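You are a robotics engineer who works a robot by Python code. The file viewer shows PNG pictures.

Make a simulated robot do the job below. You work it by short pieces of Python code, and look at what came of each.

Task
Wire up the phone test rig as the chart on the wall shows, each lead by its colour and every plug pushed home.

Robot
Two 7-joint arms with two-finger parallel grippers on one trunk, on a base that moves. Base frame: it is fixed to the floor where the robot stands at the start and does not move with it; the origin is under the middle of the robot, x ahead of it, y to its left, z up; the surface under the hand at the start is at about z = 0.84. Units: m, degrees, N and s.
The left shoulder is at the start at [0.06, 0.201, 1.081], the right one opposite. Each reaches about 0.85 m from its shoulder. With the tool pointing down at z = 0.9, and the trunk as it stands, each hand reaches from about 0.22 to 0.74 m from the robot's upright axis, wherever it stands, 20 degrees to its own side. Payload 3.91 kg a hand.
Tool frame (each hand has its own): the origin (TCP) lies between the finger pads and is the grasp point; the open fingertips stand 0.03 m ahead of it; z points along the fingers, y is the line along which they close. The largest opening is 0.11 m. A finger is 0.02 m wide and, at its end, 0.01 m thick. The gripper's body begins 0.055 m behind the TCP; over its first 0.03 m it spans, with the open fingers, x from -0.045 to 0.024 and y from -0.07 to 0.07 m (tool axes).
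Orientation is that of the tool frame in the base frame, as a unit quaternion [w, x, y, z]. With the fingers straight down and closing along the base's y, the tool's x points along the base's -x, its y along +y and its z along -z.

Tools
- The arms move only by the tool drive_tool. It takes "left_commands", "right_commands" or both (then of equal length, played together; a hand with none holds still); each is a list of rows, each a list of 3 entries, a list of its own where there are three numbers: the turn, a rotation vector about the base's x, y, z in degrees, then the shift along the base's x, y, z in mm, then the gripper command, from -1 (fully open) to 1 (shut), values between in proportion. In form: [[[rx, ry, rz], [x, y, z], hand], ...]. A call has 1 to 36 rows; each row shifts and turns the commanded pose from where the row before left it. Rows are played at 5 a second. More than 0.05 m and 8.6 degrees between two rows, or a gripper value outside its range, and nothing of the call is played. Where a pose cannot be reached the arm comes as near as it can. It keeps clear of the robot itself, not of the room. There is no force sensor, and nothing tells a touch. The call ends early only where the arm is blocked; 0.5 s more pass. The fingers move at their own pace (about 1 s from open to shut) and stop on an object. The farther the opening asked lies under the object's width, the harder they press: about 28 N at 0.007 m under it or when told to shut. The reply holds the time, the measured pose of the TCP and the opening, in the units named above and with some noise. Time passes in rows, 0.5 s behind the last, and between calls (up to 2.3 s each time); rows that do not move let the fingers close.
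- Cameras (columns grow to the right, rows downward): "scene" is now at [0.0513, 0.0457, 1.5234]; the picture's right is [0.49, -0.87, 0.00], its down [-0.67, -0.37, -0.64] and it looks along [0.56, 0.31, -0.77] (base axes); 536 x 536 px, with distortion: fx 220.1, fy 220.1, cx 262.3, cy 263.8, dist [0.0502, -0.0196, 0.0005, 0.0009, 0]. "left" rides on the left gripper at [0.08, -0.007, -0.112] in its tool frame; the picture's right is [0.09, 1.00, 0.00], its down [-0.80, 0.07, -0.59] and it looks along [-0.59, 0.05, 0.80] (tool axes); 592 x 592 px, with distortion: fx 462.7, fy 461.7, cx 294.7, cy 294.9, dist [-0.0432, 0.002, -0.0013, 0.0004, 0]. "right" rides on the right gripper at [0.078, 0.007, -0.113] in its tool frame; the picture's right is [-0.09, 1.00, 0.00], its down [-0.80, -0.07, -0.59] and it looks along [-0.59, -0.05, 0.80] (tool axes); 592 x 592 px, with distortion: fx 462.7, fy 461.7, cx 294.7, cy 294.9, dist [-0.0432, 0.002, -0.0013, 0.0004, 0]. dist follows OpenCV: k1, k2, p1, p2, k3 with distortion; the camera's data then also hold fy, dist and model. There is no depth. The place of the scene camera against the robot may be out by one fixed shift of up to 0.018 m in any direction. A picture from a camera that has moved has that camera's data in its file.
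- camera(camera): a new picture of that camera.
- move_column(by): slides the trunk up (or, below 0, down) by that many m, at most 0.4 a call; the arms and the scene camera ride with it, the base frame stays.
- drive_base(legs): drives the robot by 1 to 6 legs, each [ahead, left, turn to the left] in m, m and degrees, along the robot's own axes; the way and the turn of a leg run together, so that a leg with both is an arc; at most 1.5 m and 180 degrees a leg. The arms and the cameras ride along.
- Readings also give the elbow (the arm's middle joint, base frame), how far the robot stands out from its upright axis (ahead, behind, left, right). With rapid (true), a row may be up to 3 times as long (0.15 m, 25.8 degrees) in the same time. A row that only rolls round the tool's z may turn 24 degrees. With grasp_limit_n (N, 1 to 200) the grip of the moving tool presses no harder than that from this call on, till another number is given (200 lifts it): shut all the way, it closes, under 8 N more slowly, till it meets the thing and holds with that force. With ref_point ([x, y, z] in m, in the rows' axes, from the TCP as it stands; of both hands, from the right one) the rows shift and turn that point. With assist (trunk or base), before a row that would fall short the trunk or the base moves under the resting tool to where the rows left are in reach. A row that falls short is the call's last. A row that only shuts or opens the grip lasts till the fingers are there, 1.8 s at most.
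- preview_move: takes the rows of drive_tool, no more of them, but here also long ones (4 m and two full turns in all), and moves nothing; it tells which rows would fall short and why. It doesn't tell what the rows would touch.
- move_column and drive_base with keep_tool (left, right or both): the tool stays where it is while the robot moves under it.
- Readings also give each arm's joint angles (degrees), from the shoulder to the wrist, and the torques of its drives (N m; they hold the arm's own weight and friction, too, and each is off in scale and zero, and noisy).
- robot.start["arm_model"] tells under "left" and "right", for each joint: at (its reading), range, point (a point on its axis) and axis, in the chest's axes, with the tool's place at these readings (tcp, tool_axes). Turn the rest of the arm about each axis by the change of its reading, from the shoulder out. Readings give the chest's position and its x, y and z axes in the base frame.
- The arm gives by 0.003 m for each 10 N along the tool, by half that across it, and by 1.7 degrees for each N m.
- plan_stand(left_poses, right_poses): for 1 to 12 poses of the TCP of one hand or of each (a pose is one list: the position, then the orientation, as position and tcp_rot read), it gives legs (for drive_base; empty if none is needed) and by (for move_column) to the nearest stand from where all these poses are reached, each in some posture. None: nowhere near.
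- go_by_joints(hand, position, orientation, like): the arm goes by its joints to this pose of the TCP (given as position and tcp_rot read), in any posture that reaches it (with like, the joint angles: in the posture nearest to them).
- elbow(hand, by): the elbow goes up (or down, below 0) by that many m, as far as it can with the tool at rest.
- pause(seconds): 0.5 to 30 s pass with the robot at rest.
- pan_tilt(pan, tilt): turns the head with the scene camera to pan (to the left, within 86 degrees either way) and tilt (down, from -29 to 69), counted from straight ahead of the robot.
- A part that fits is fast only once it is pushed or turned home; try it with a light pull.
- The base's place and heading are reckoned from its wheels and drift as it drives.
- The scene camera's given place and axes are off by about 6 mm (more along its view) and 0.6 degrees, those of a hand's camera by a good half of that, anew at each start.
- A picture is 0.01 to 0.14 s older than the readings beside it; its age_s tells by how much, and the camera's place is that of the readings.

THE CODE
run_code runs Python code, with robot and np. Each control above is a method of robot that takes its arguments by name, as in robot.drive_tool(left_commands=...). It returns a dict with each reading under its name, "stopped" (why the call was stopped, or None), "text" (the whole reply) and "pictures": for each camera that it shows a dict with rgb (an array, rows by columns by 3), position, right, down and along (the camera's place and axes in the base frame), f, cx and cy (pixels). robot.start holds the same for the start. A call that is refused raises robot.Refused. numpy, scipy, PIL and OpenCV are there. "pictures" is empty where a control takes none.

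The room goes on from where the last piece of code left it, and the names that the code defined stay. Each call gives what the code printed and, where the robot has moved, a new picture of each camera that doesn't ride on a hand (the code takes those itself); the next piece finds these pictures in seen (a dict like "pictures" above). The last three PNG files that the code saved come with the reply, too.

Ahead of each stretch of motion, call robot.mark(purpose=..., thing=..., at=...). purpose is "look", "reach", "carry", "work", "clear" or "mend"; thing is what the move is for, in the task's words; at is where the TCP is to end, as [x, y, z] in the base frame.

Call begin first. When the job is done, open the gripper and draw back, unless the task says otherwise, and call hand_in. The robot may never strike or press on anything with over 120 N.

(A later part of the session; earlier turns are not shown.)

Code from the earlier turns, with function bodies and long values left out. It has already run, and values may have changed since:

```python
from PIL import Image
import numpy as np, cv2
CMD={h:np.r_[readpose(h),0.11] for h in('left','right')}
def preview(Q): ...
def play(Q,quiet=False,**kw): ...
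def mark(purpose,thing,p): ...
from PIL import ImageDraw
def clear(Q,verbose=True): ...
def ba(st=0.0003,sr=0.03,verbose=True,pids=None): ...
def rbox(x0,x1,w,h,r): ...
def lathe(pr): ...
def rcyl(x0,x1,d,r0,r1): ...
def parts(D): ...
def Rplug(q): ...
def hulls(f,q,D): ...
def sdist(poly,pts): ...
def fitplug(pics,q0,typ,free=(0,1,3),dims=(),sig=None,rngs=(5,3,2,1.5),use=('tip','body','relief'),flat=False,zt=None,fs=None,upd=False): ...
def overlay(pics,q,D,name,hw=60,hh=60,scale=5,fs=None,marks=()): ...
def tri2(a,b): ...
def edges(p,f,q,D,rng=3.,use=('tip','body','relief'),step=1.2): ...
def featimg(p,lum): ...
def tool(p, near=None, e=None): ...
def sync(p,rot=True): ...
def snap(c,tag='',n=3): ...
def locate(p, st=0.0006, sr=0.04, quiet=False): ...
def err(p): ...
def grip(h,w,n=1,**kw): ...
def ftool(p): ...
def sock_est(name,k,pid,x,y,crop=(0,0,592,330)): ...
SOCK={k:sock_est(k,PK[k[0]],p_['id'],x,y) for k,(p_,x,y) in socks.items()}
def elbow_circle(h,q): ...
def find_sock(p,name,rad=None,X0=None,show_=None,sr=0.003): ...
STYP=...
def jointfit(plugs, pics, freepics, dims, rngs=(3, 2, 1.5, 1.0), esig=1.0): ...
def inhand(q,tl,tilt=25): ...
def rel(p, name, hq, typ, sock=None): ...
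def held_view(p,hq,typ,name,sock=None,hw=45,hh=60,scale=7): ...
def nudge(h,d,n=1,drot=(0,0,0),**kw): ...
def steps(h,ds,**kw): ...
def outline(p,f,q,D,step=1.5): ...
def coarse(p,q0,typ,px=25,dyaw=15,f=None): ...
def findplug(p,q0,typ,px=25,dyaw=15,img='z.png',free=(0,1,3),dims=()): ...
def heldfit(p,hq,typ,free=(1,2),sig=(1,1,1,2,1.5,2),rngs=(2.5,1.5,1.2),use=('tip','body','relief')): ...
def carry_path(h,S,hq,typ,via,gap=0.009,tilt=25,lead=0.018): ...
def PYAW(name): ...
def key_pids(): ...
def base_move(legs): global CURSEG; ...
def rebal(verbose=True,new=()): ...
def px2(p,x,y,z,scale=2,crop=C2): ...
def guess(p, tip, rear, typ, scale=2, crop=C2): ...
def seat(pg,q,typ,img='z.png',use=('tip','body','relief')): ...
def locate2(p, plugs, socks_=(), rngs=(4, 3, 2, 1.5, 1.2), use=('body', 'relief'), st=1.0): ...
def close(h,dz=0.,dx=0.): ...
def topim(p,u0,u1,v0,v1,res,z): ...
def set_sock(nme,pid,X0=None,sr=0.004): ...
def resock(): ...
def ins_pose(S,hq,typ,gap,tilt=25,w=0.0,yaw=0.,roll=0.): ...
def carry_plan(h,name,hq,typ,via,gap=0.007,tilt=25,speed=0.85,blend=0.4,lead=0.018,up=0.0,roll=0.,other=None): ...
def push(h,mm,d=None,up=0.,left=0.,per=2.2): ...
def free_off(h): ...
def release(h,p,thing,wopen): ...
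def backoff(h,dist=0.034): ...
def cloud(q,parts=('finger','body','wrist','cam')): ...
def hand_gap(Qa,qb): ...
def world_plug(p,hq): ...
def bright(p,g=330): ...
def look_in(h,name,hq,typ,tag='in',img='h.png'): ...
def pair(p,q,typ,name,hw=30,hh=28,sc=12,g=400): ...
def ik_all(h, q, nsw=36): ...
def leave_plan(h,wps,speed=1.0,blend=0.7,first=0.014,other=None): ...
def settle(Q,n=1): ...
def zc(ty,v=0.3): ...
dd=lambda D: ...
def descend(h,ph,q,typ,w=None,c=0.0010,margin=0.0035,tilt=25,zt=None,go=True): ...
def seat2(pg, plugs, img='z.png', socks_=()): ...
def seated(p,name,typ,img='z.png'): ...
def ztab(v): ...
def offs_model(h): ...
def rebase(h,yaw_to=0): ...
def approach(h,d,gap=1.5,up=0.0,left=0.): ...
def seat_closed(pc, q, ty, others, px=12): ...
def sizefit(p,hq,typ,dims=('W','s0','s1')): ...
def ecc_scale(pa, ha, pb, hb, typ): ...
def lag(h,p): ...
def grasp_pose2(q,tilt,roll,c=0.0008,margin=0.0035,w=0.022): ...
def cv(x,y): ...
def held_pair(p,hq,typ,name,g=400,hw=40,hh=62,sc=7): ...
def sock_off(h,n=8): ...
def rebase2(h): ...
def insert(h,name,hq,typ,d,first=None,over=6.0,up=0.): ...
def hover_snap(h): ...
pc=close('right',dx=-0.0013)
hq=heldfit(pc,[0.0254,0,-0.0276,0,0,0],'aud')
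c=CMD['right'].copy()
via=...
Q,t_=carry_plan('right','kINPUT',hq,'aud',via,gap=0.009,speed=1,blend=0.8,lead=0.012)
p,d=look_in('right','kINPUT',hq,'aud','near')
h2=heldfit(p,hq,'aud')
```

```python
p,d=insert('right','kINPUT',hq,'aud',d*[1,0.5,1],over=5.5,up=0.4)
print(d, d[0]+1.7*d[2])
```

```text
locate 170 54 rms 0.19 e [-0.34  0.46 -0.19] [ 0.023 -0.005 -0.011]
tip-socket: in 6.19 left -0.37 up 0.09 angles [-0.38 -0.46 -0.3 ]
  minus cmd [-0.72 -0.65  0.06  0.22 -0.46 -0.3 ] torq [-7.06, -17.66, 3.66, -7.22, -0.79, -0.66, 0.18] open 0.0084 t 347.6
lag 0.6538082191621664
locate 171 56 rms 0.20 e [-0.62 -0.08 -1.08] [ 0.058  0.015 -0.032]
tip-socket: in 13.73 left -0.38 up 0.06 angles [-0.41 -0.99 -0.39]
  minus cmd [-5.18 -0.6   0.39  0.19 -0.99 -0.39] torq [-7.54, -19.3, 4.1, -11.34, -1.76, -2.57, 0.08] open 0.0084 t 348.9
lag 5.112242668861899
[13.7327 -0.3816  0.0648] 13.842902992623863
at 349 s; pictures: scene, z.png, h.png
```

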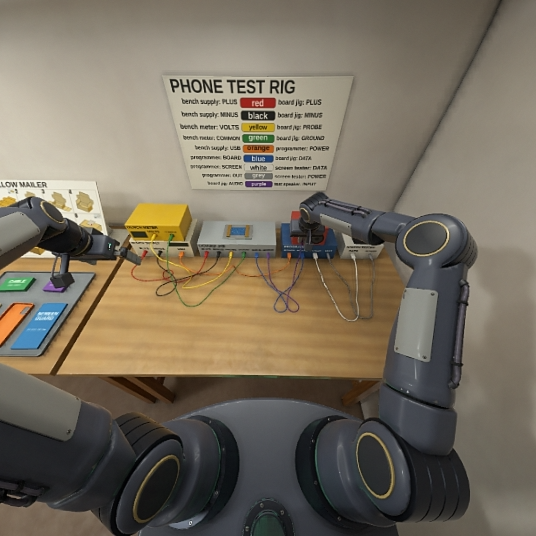

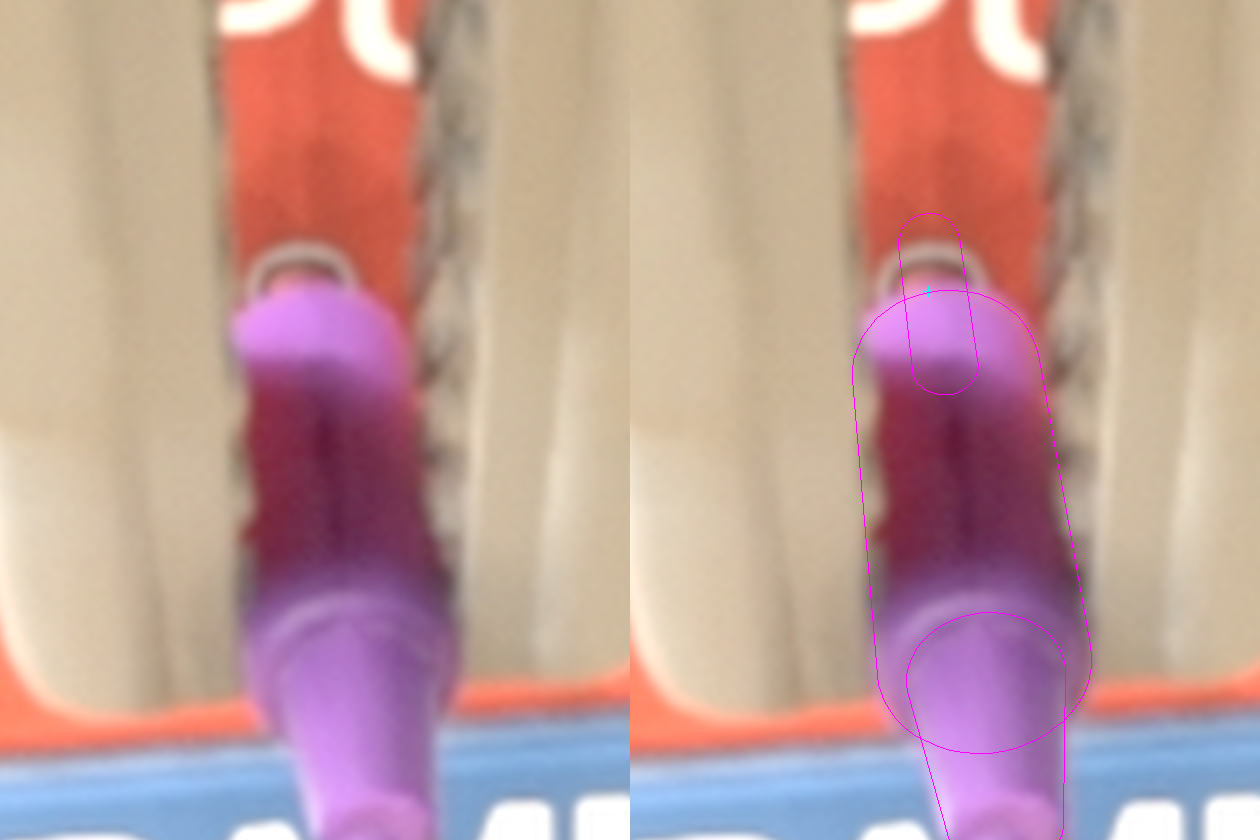

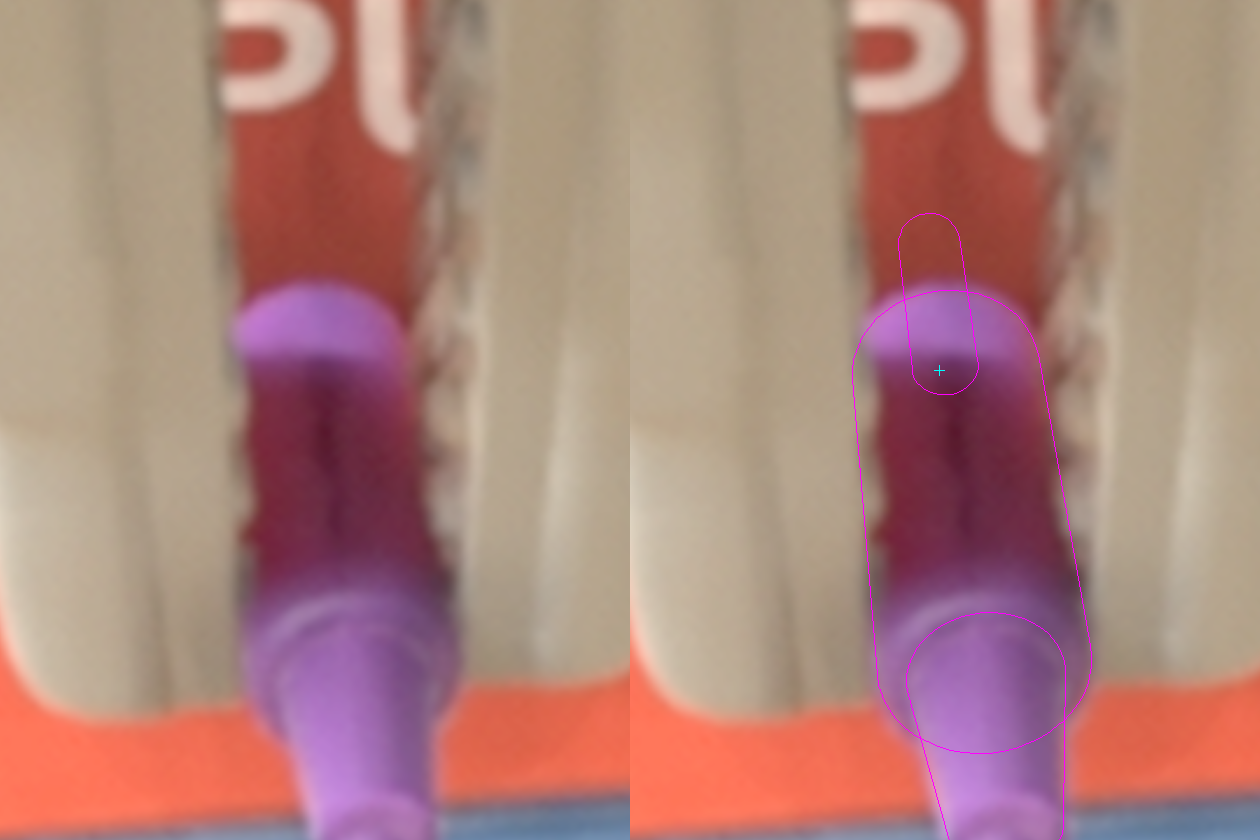

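```python
steps('right',[[1.3,0,0]])
p,d=look_in('right','kINPUT',hq,'aud','home2');print('lag',lag('right',p), d[0]+1.7*d[2])
```

```text
locate 172 57 rms 0.22 e [-0.43  0.04 -0.07] [ 0.011 -0.005 -0.008]
tip-socket: in 13.76 left -0.35 up 0.04 angles [-0.48 -1.19 -0.46]
  minus cmd [-6.35 -0.48  0.5   0.12 -1.19 -0.46] torq [-8.37, -19.92, 4.35, -12.03, -1.75, -3.2, 0.08] open 0.0084 t 349.4
lag 6.284827038752661 13.825532365976812
at 349 s; pictures: scene, h.png
```

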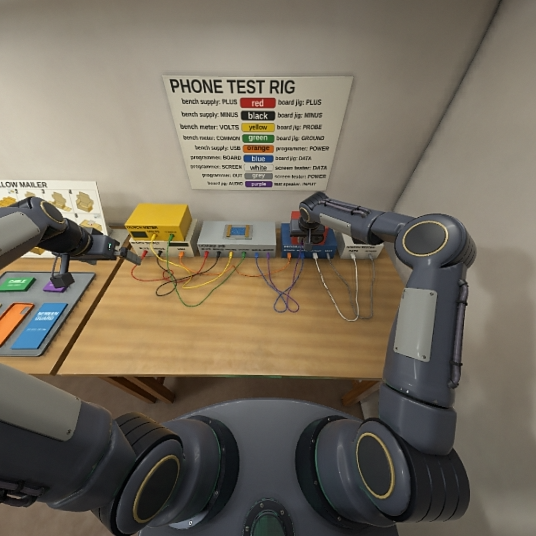

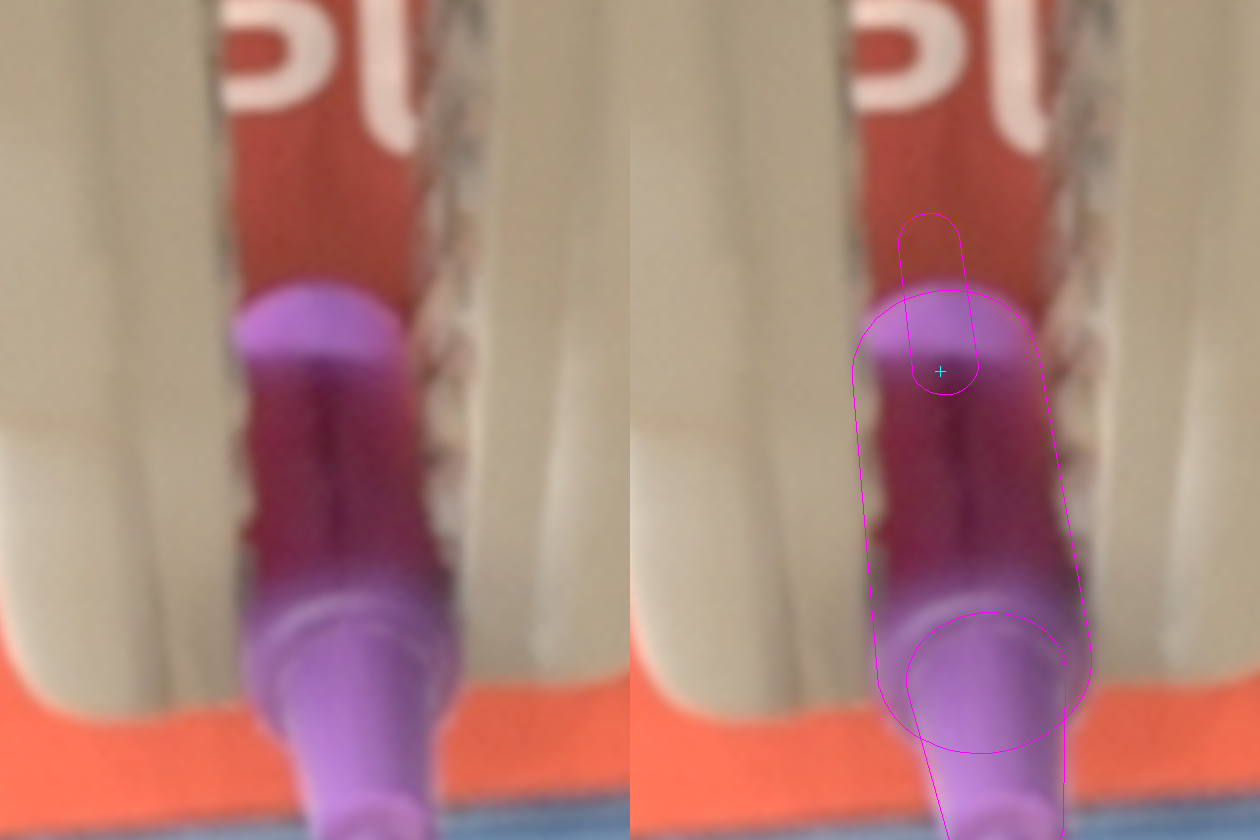

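```python
release('right',p,'purple plug in test speaker INPUT',0.023)
p=snap('right','rel');p['tilt']=25;locate(p,st=0.001)
seated(p,'kINPUT','aud')
Image.fromarray(p['rgb'][::-1,::-1]).resize((1184,1184),Image.BICUBIC).save('r.png')
end=np.array([0.60,-0.17,1.10,0,25,0,0.11])
Q=leave_plan('right',[end])
print(np.round(Q['right'],4));print(preview(Q))
```

```text
locate 173 55 rms 0.20 e [-0.45 -0.2  -0.36] [-0.044 -0.077  0.007]
plug [ 0.8085 -0.099   0.9522] [0.2  5.52 0.  ] {} med 0.29 n 158 sd [0.12 0.1  0.61]
kINPUT face - panel 2.08 mm yaw 0.2 pitch 5.5
[[ 0.7745 -0.0987  0.9924 -0.6005 25.      0.      0.023 ]
 [ 0.7598 -0.1024  1.0081 -0.5688 25.      0.      0.0276]
 [ 0.7263 -0.1145  1.0334 -0.4669 25.      0.      0.0424]
 [ 0.6904 -0.13    1.053  -0.3359 25.      0.      0.0613]
 [ 0.6542 -0.146   1.0718 -0.2016 25.      0.      0.0808]
 [ 0.6181 -0.162   1.0906 -0.0672 25.      0.      0.1003]
 [ 0.6    -0.17    1.1     0.     25.      0.      0.11  ]]
7 rows: every row is in reach
{'stopped': None, 'text': 'every row is in reach', 'every row is in reach': '', 'pictures': {}}
at 350 s; pictures: scene, z.png, r.png
```

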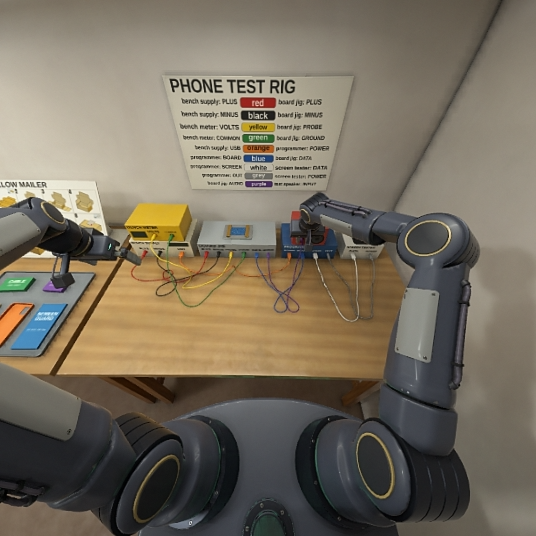

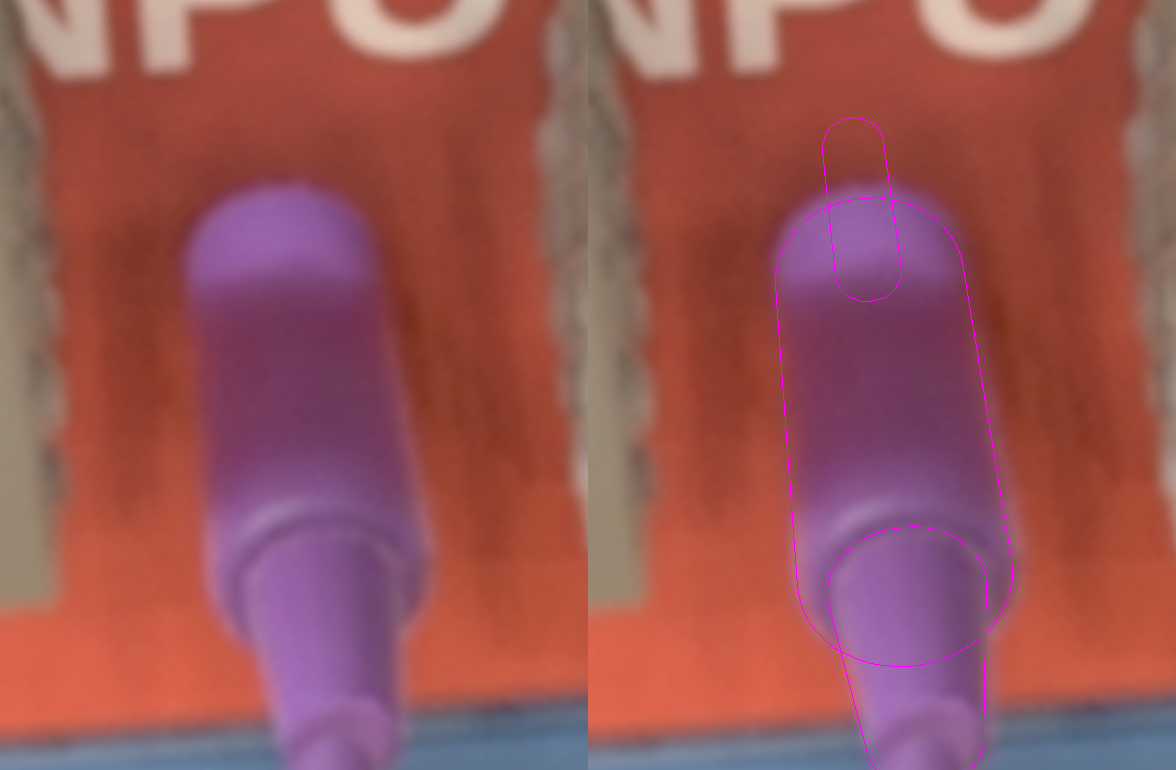

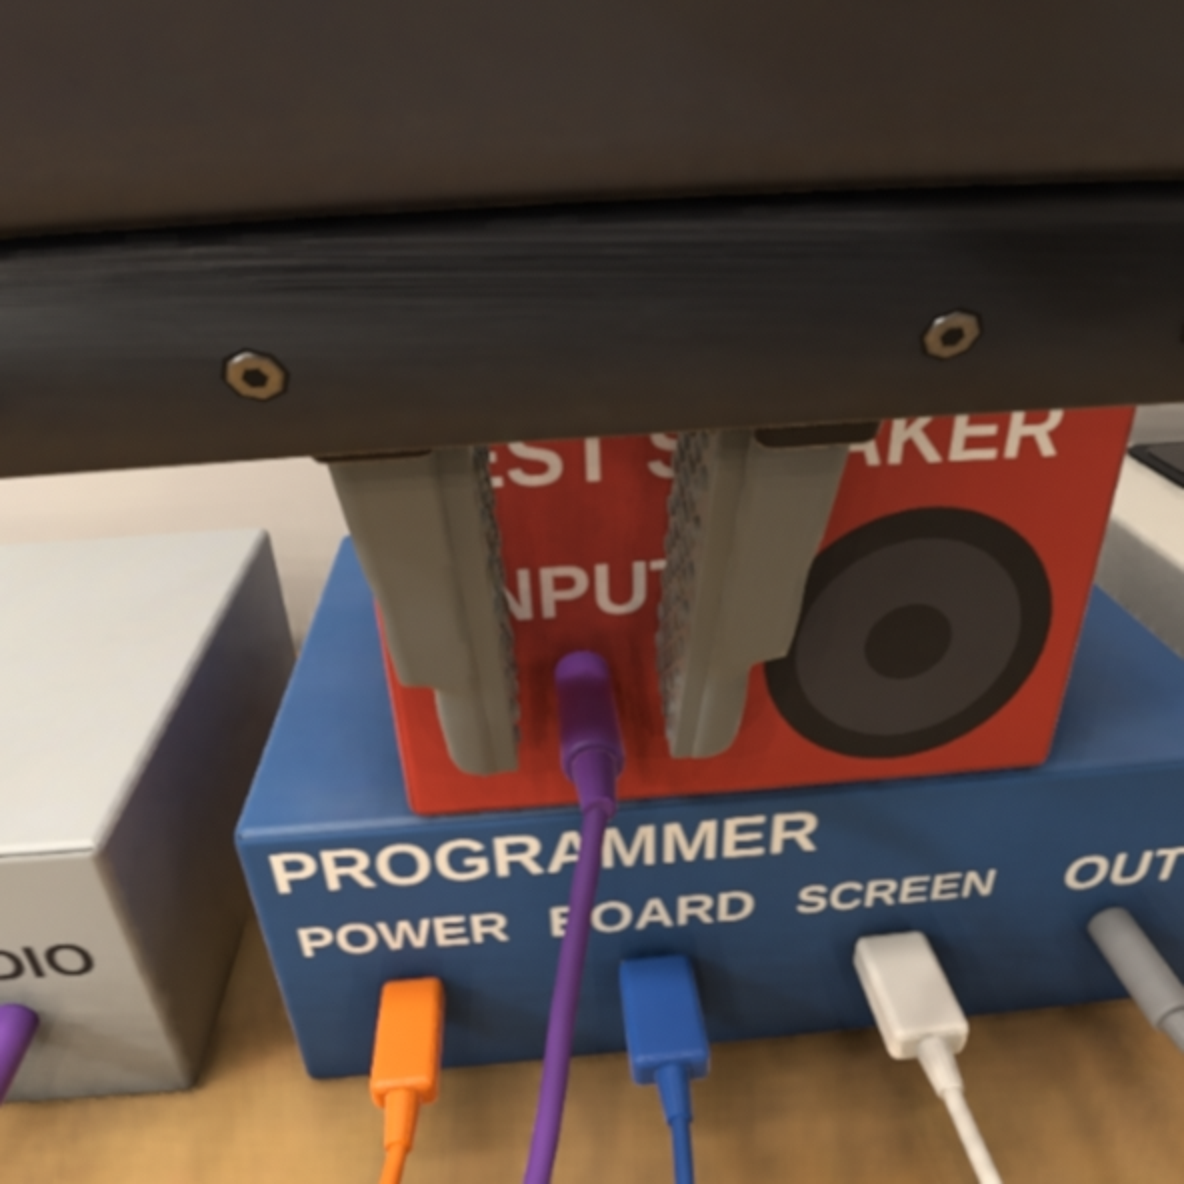

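```python
mark('clear','purple plug in test speaker INPUT',end)
r=play(Q)
print(r['text'][-1500:])
pr=snap('right','final');pl=snap('left','final')
Image.fromarray(pr['rgb'][::-1,::-1]).resize((1400,1400),Image.BICUBIC).save('r.png')
Image.fromarray(pl['rgb'][::-1,::-1]).resize((1400,1400),Image.BICUBIC).save('l.png')
ps=[robot.camera(camera='scene')['pictures']['scene']['rgb'].astype(float) for i in range(6)]
m=np.mean(ps,0).clip(0,255).astype(np.uint8)
Image.fromarray(m[60:340,100:410]).resize((1550,1400),Image.LANCZOS).save('s.png')
```

```text
t 352.8 right read [ 0.5974 -0.1687  1.0998 -0.3164 25.0772 -0.5483] cmd [ 0.6  -0.17  1.1   0.   25.    0.    0.11] open 0.1101 q [15.0, 14.2, 30.0, 103.5, -42.6, 50.1, 33.1]
t: 352.8
left_position: [0.3456, 0.6298, 1.0984]
left_tcp_rot: [0.213, -0.189, 0.958, 0.042]
left_opening: 0.1079
left_joint angles: [-21.1, 8.7, -48.3, 97.8, 1.1, 45.2, -30.5]
left_joint torques: [-3.12, -5.17, 1.12, -5.92, 0.24, -0.38, 0.15]
left_elbow: [0.0628, 0.3888, 1.4034]
right_position: [0.6166, 0.0717, 1.0998]
right_tcp_rot: [0.214, -0.188, 0.958, 0.037]
right_opening: 0.1101
right_joint angles: [15.0, 14.2, 30.0, 103.5, -42.6, 50.1, 33.1]
right_joint torques: [-4.63, -8.82, 2.94, -7.12, -0.38, -0.17, 0.16]
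right_elbow: [0.3367, -0.1812, 1.3808]
right joints allow a turn about the tool's z of: [140.0, -220.0]
trunk travel left (down, up): [-0.525, 0.065]
robot x, y, heading: [0.0773, 0.0752, 23.2]
stands out: [0.518, 0.287, 0.478, 0.407]
chest position: [0.0791, 0.0735, 1.0831]
chest axes: [[0.9221, 0.387, -0.0007], [-0.387, 0.9221, -0.0001], [0.0006, 0.0004, 1.0]]
head pan, tilt: [0.0, 48.1]
at 353 s; pictures: scene, r.png, l.png, s.png
```

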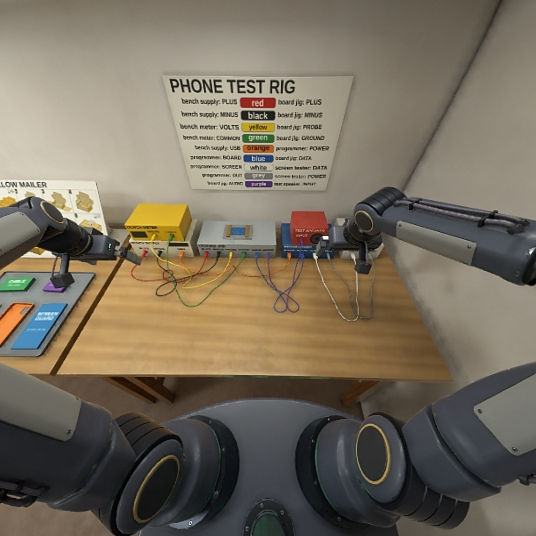

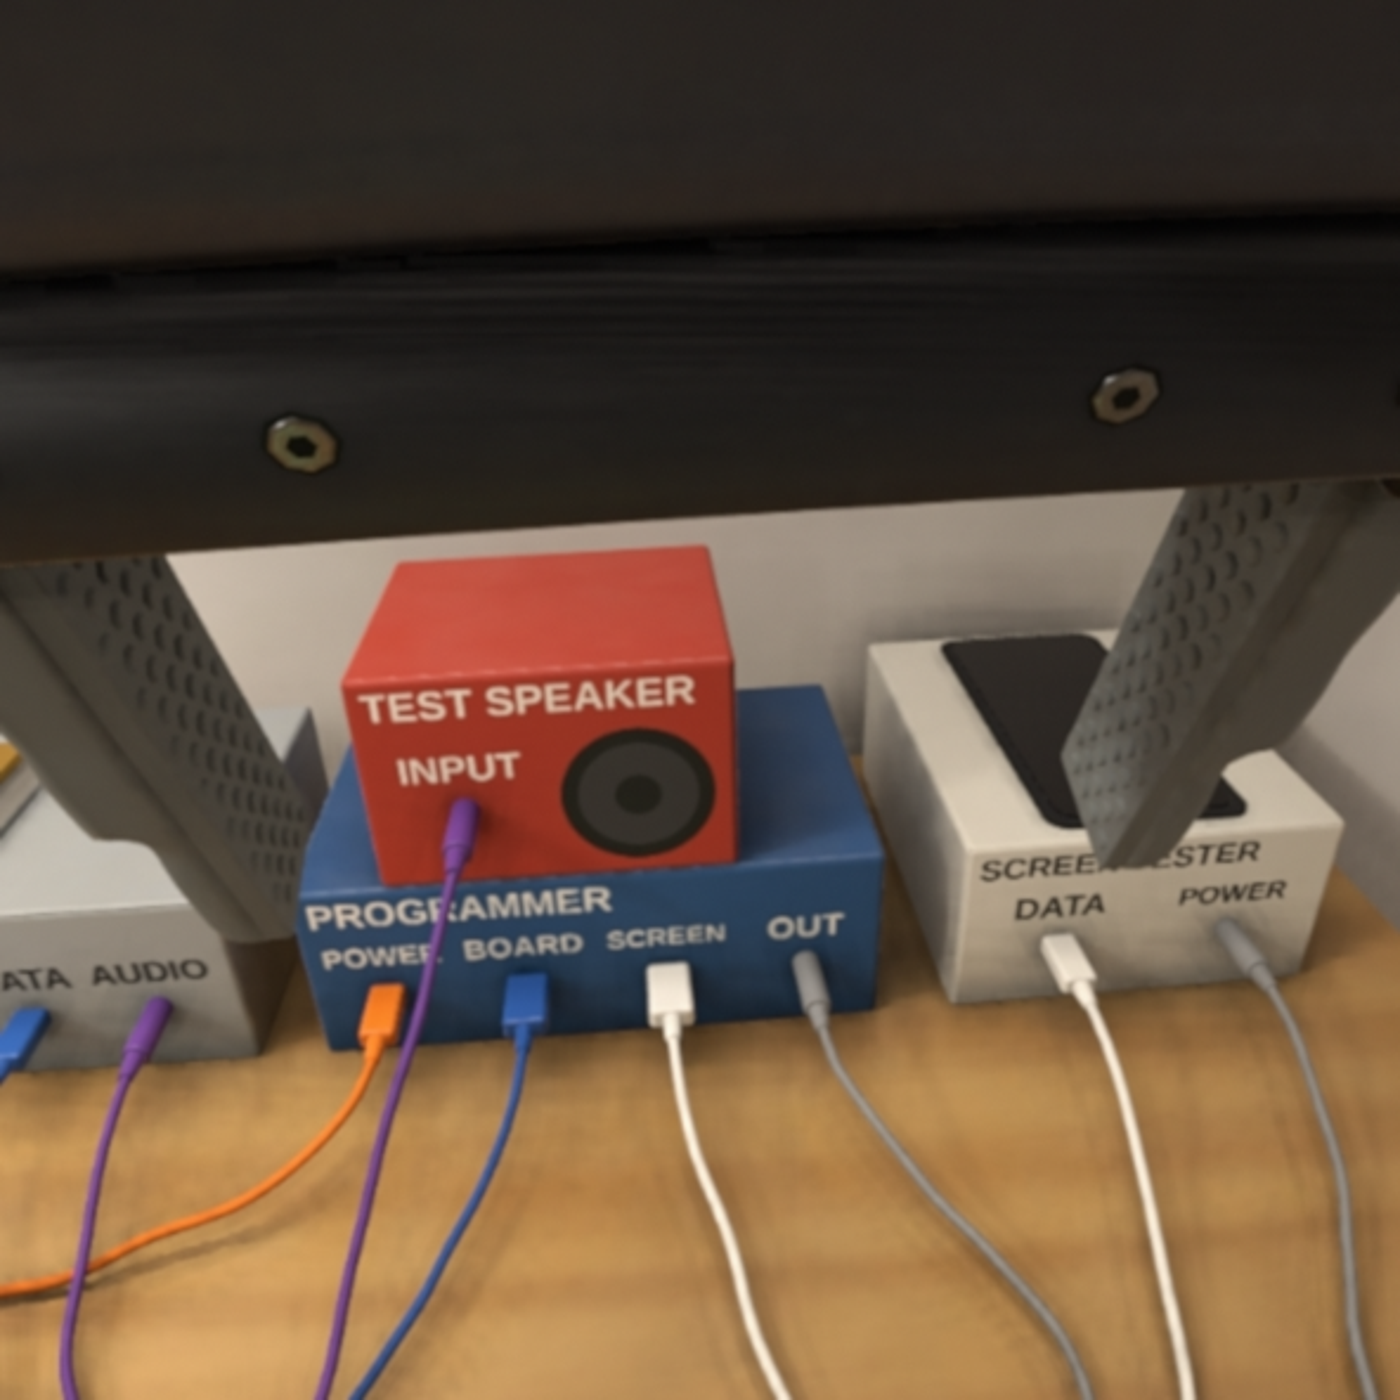

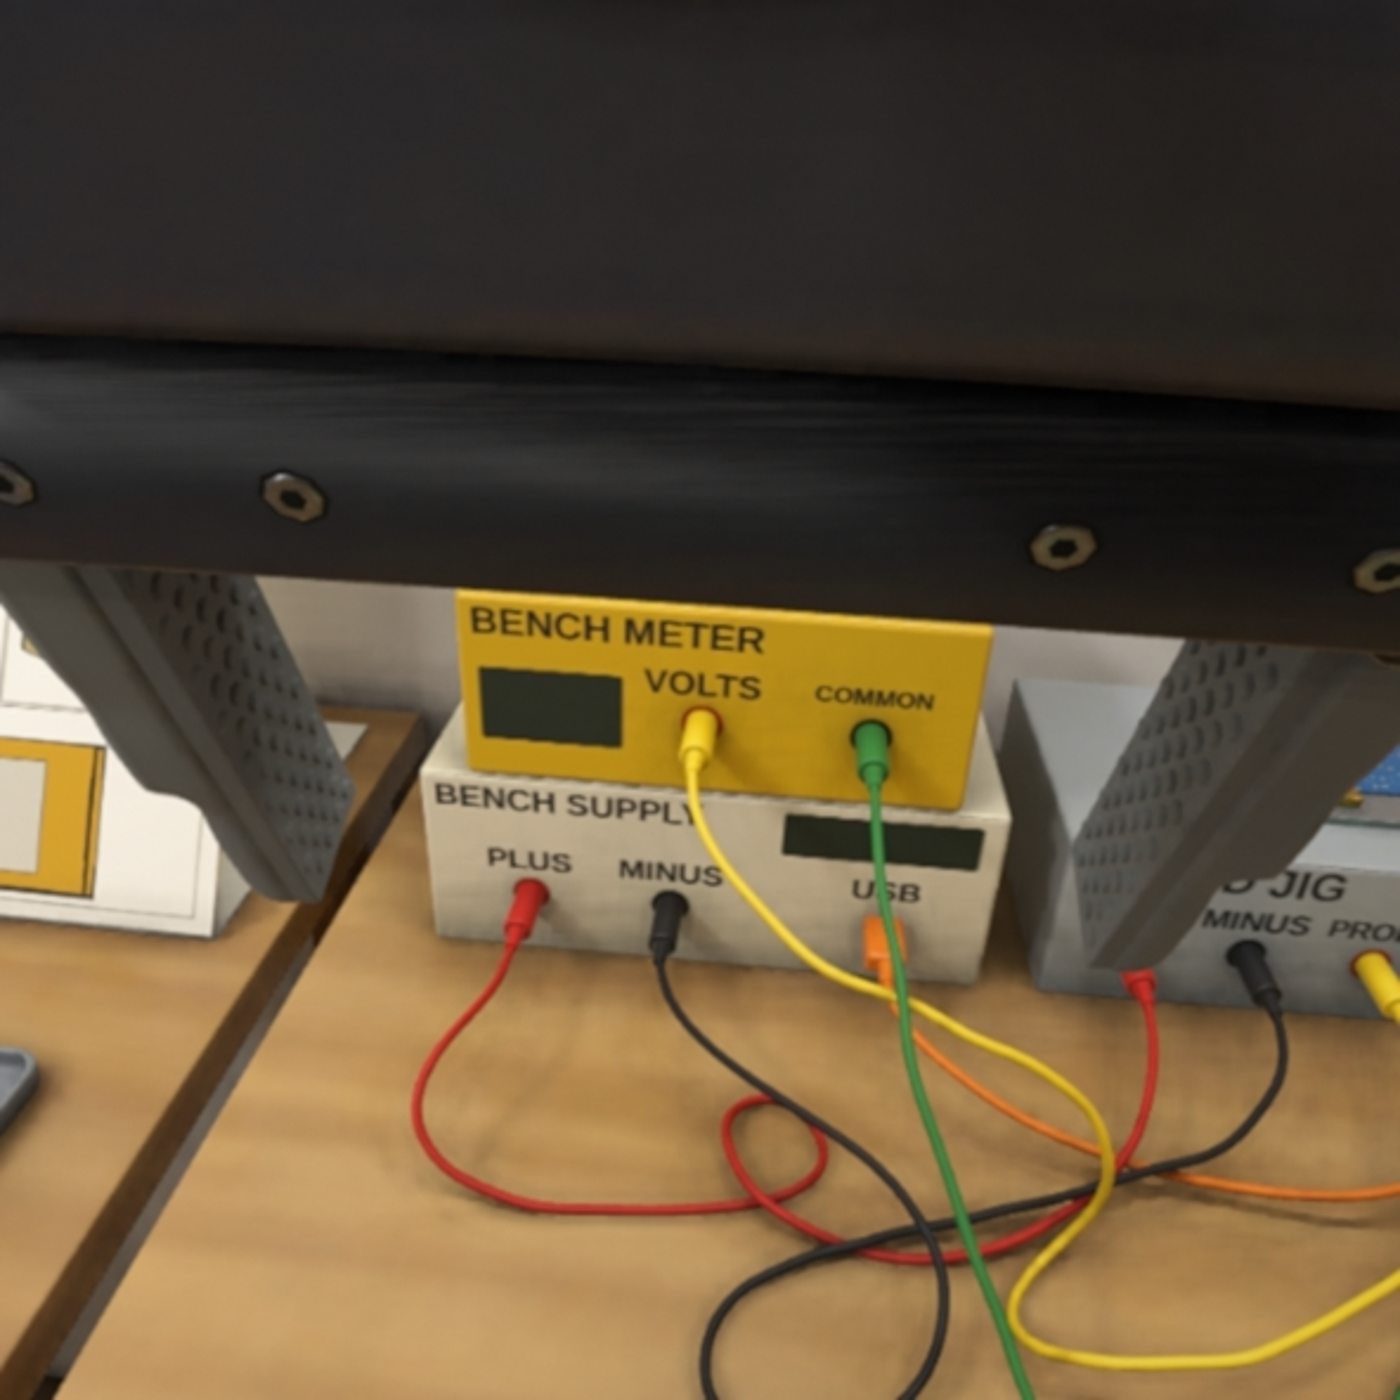

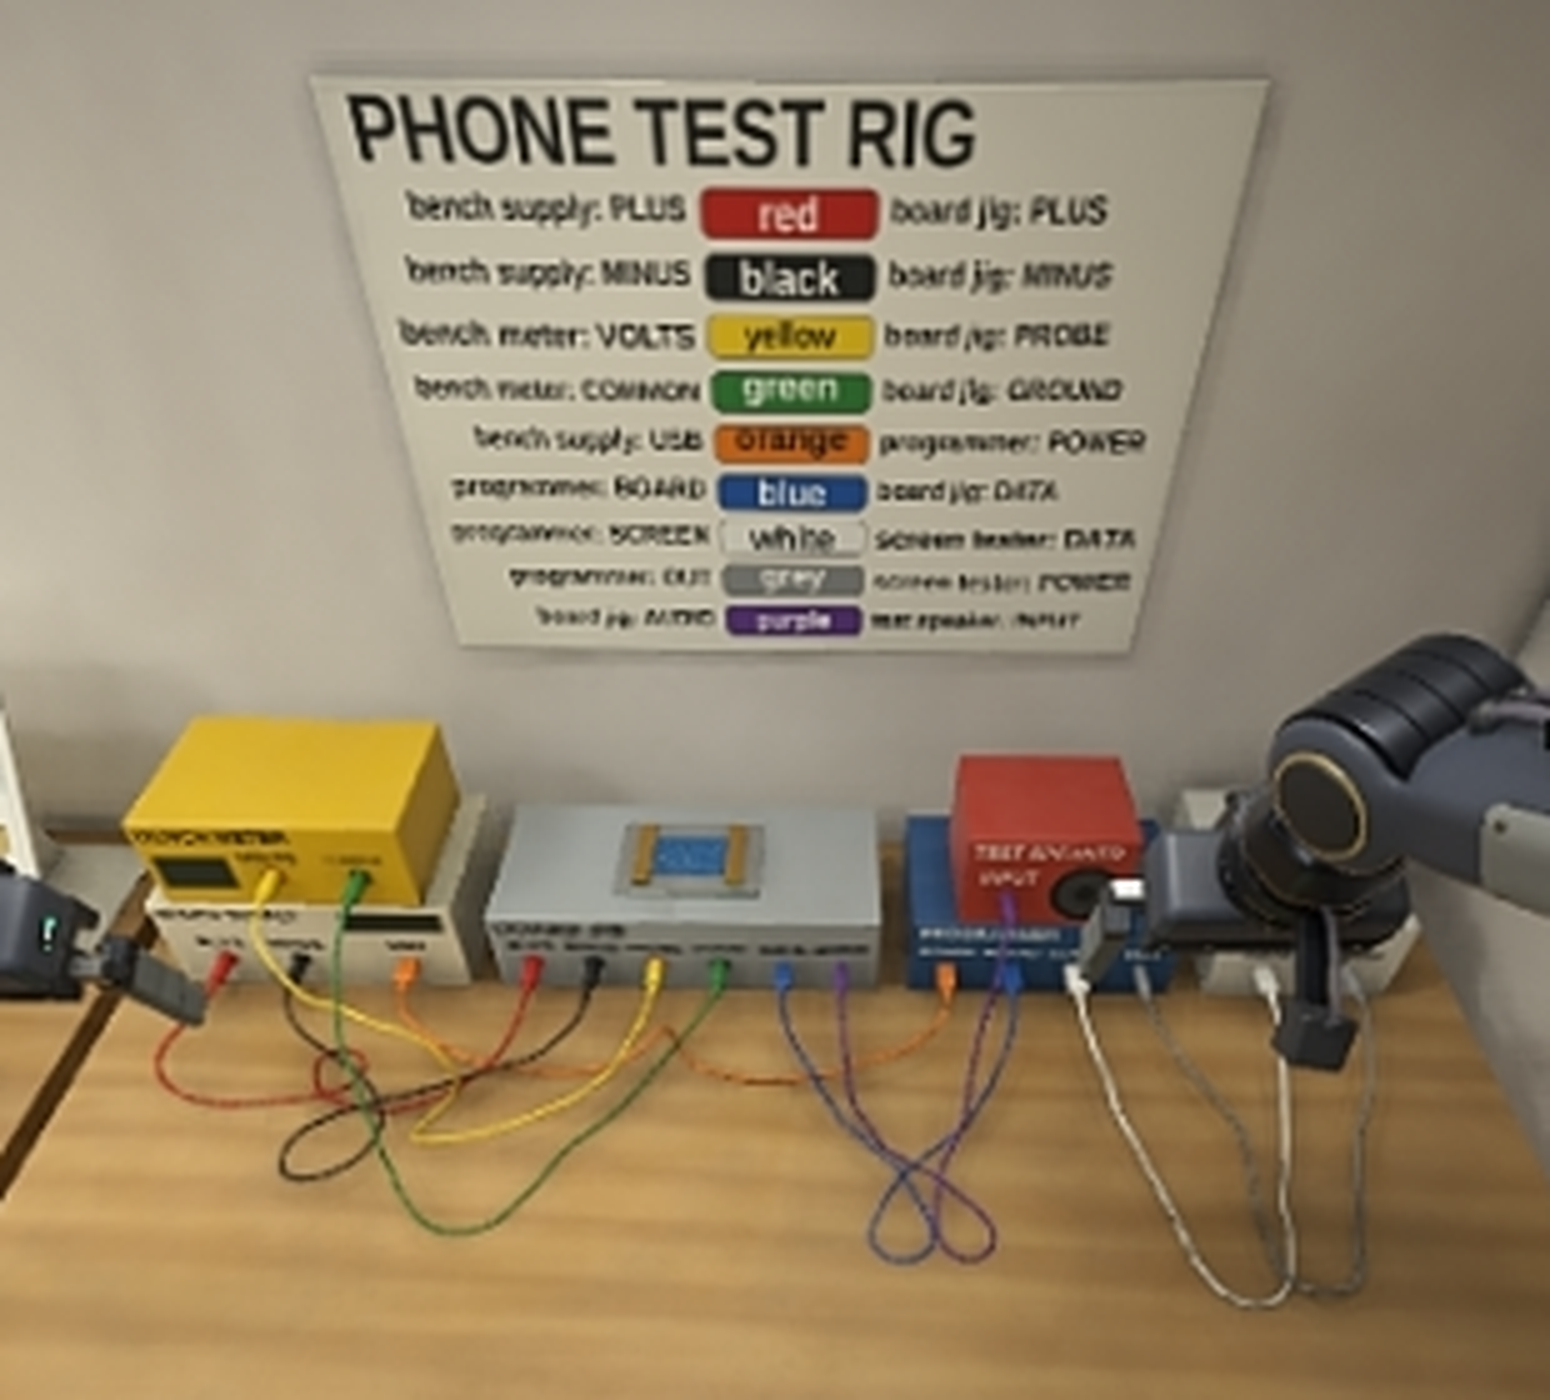

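```python
pr=snap('right','final2',n=8);pl=snap('left','final2',n=8)
for p_ in (pr,pl):
    p_['tilt']=25;locate(p_,st=0.0015,sr=0.1)
def sheet(p_,names,out):
    tiles=[]
    for n in names:
        typ=STYP[n]
        if n in('mVOLTS','jPROBE'): typ='banY'
        q0=np.r_[SOCK[n],PYAW(n),0,0]
        try:
            pair(p_,q0,typ,'/tmp/t.png',20,24,9,280)
            im=Image.open('/tmp/t.png').convert('RGB');ImageDraw.Draw(im).text((4,4),n,fill='cyan');tiles.append(np.array(im))
        except Exception as e: print(n,e)
    while len(tiles)%2: tiles.append(tiles[0]*0)
    Image.fromarray(np.vstack([np.hstack(tiles[i:i+2]) for i in range(0,len(tiles),2)])).save(out)
sheet(pr,['jAUDIO','kINPUT','pPOWER','pBOARD','pSCREEN','pOUT','tDATA','tPOWER'],'a.png')
sheet(pl,['sPLUS','sMINUS','sUSB','mVOLTS','mCOMMON','jMINUS','jPROBE'],'b.png')
```

```text
locate 176 130 rms 0.09 e [ 0.56  0.15 -0.32] [ 0.011  0.071 -0.043]
locate 177 102 rms 0.13 e [0.64 0.44 1.13] [0.003 0.046 0.007]
at 353 s; pictures: a.png, t.png, b.png
```

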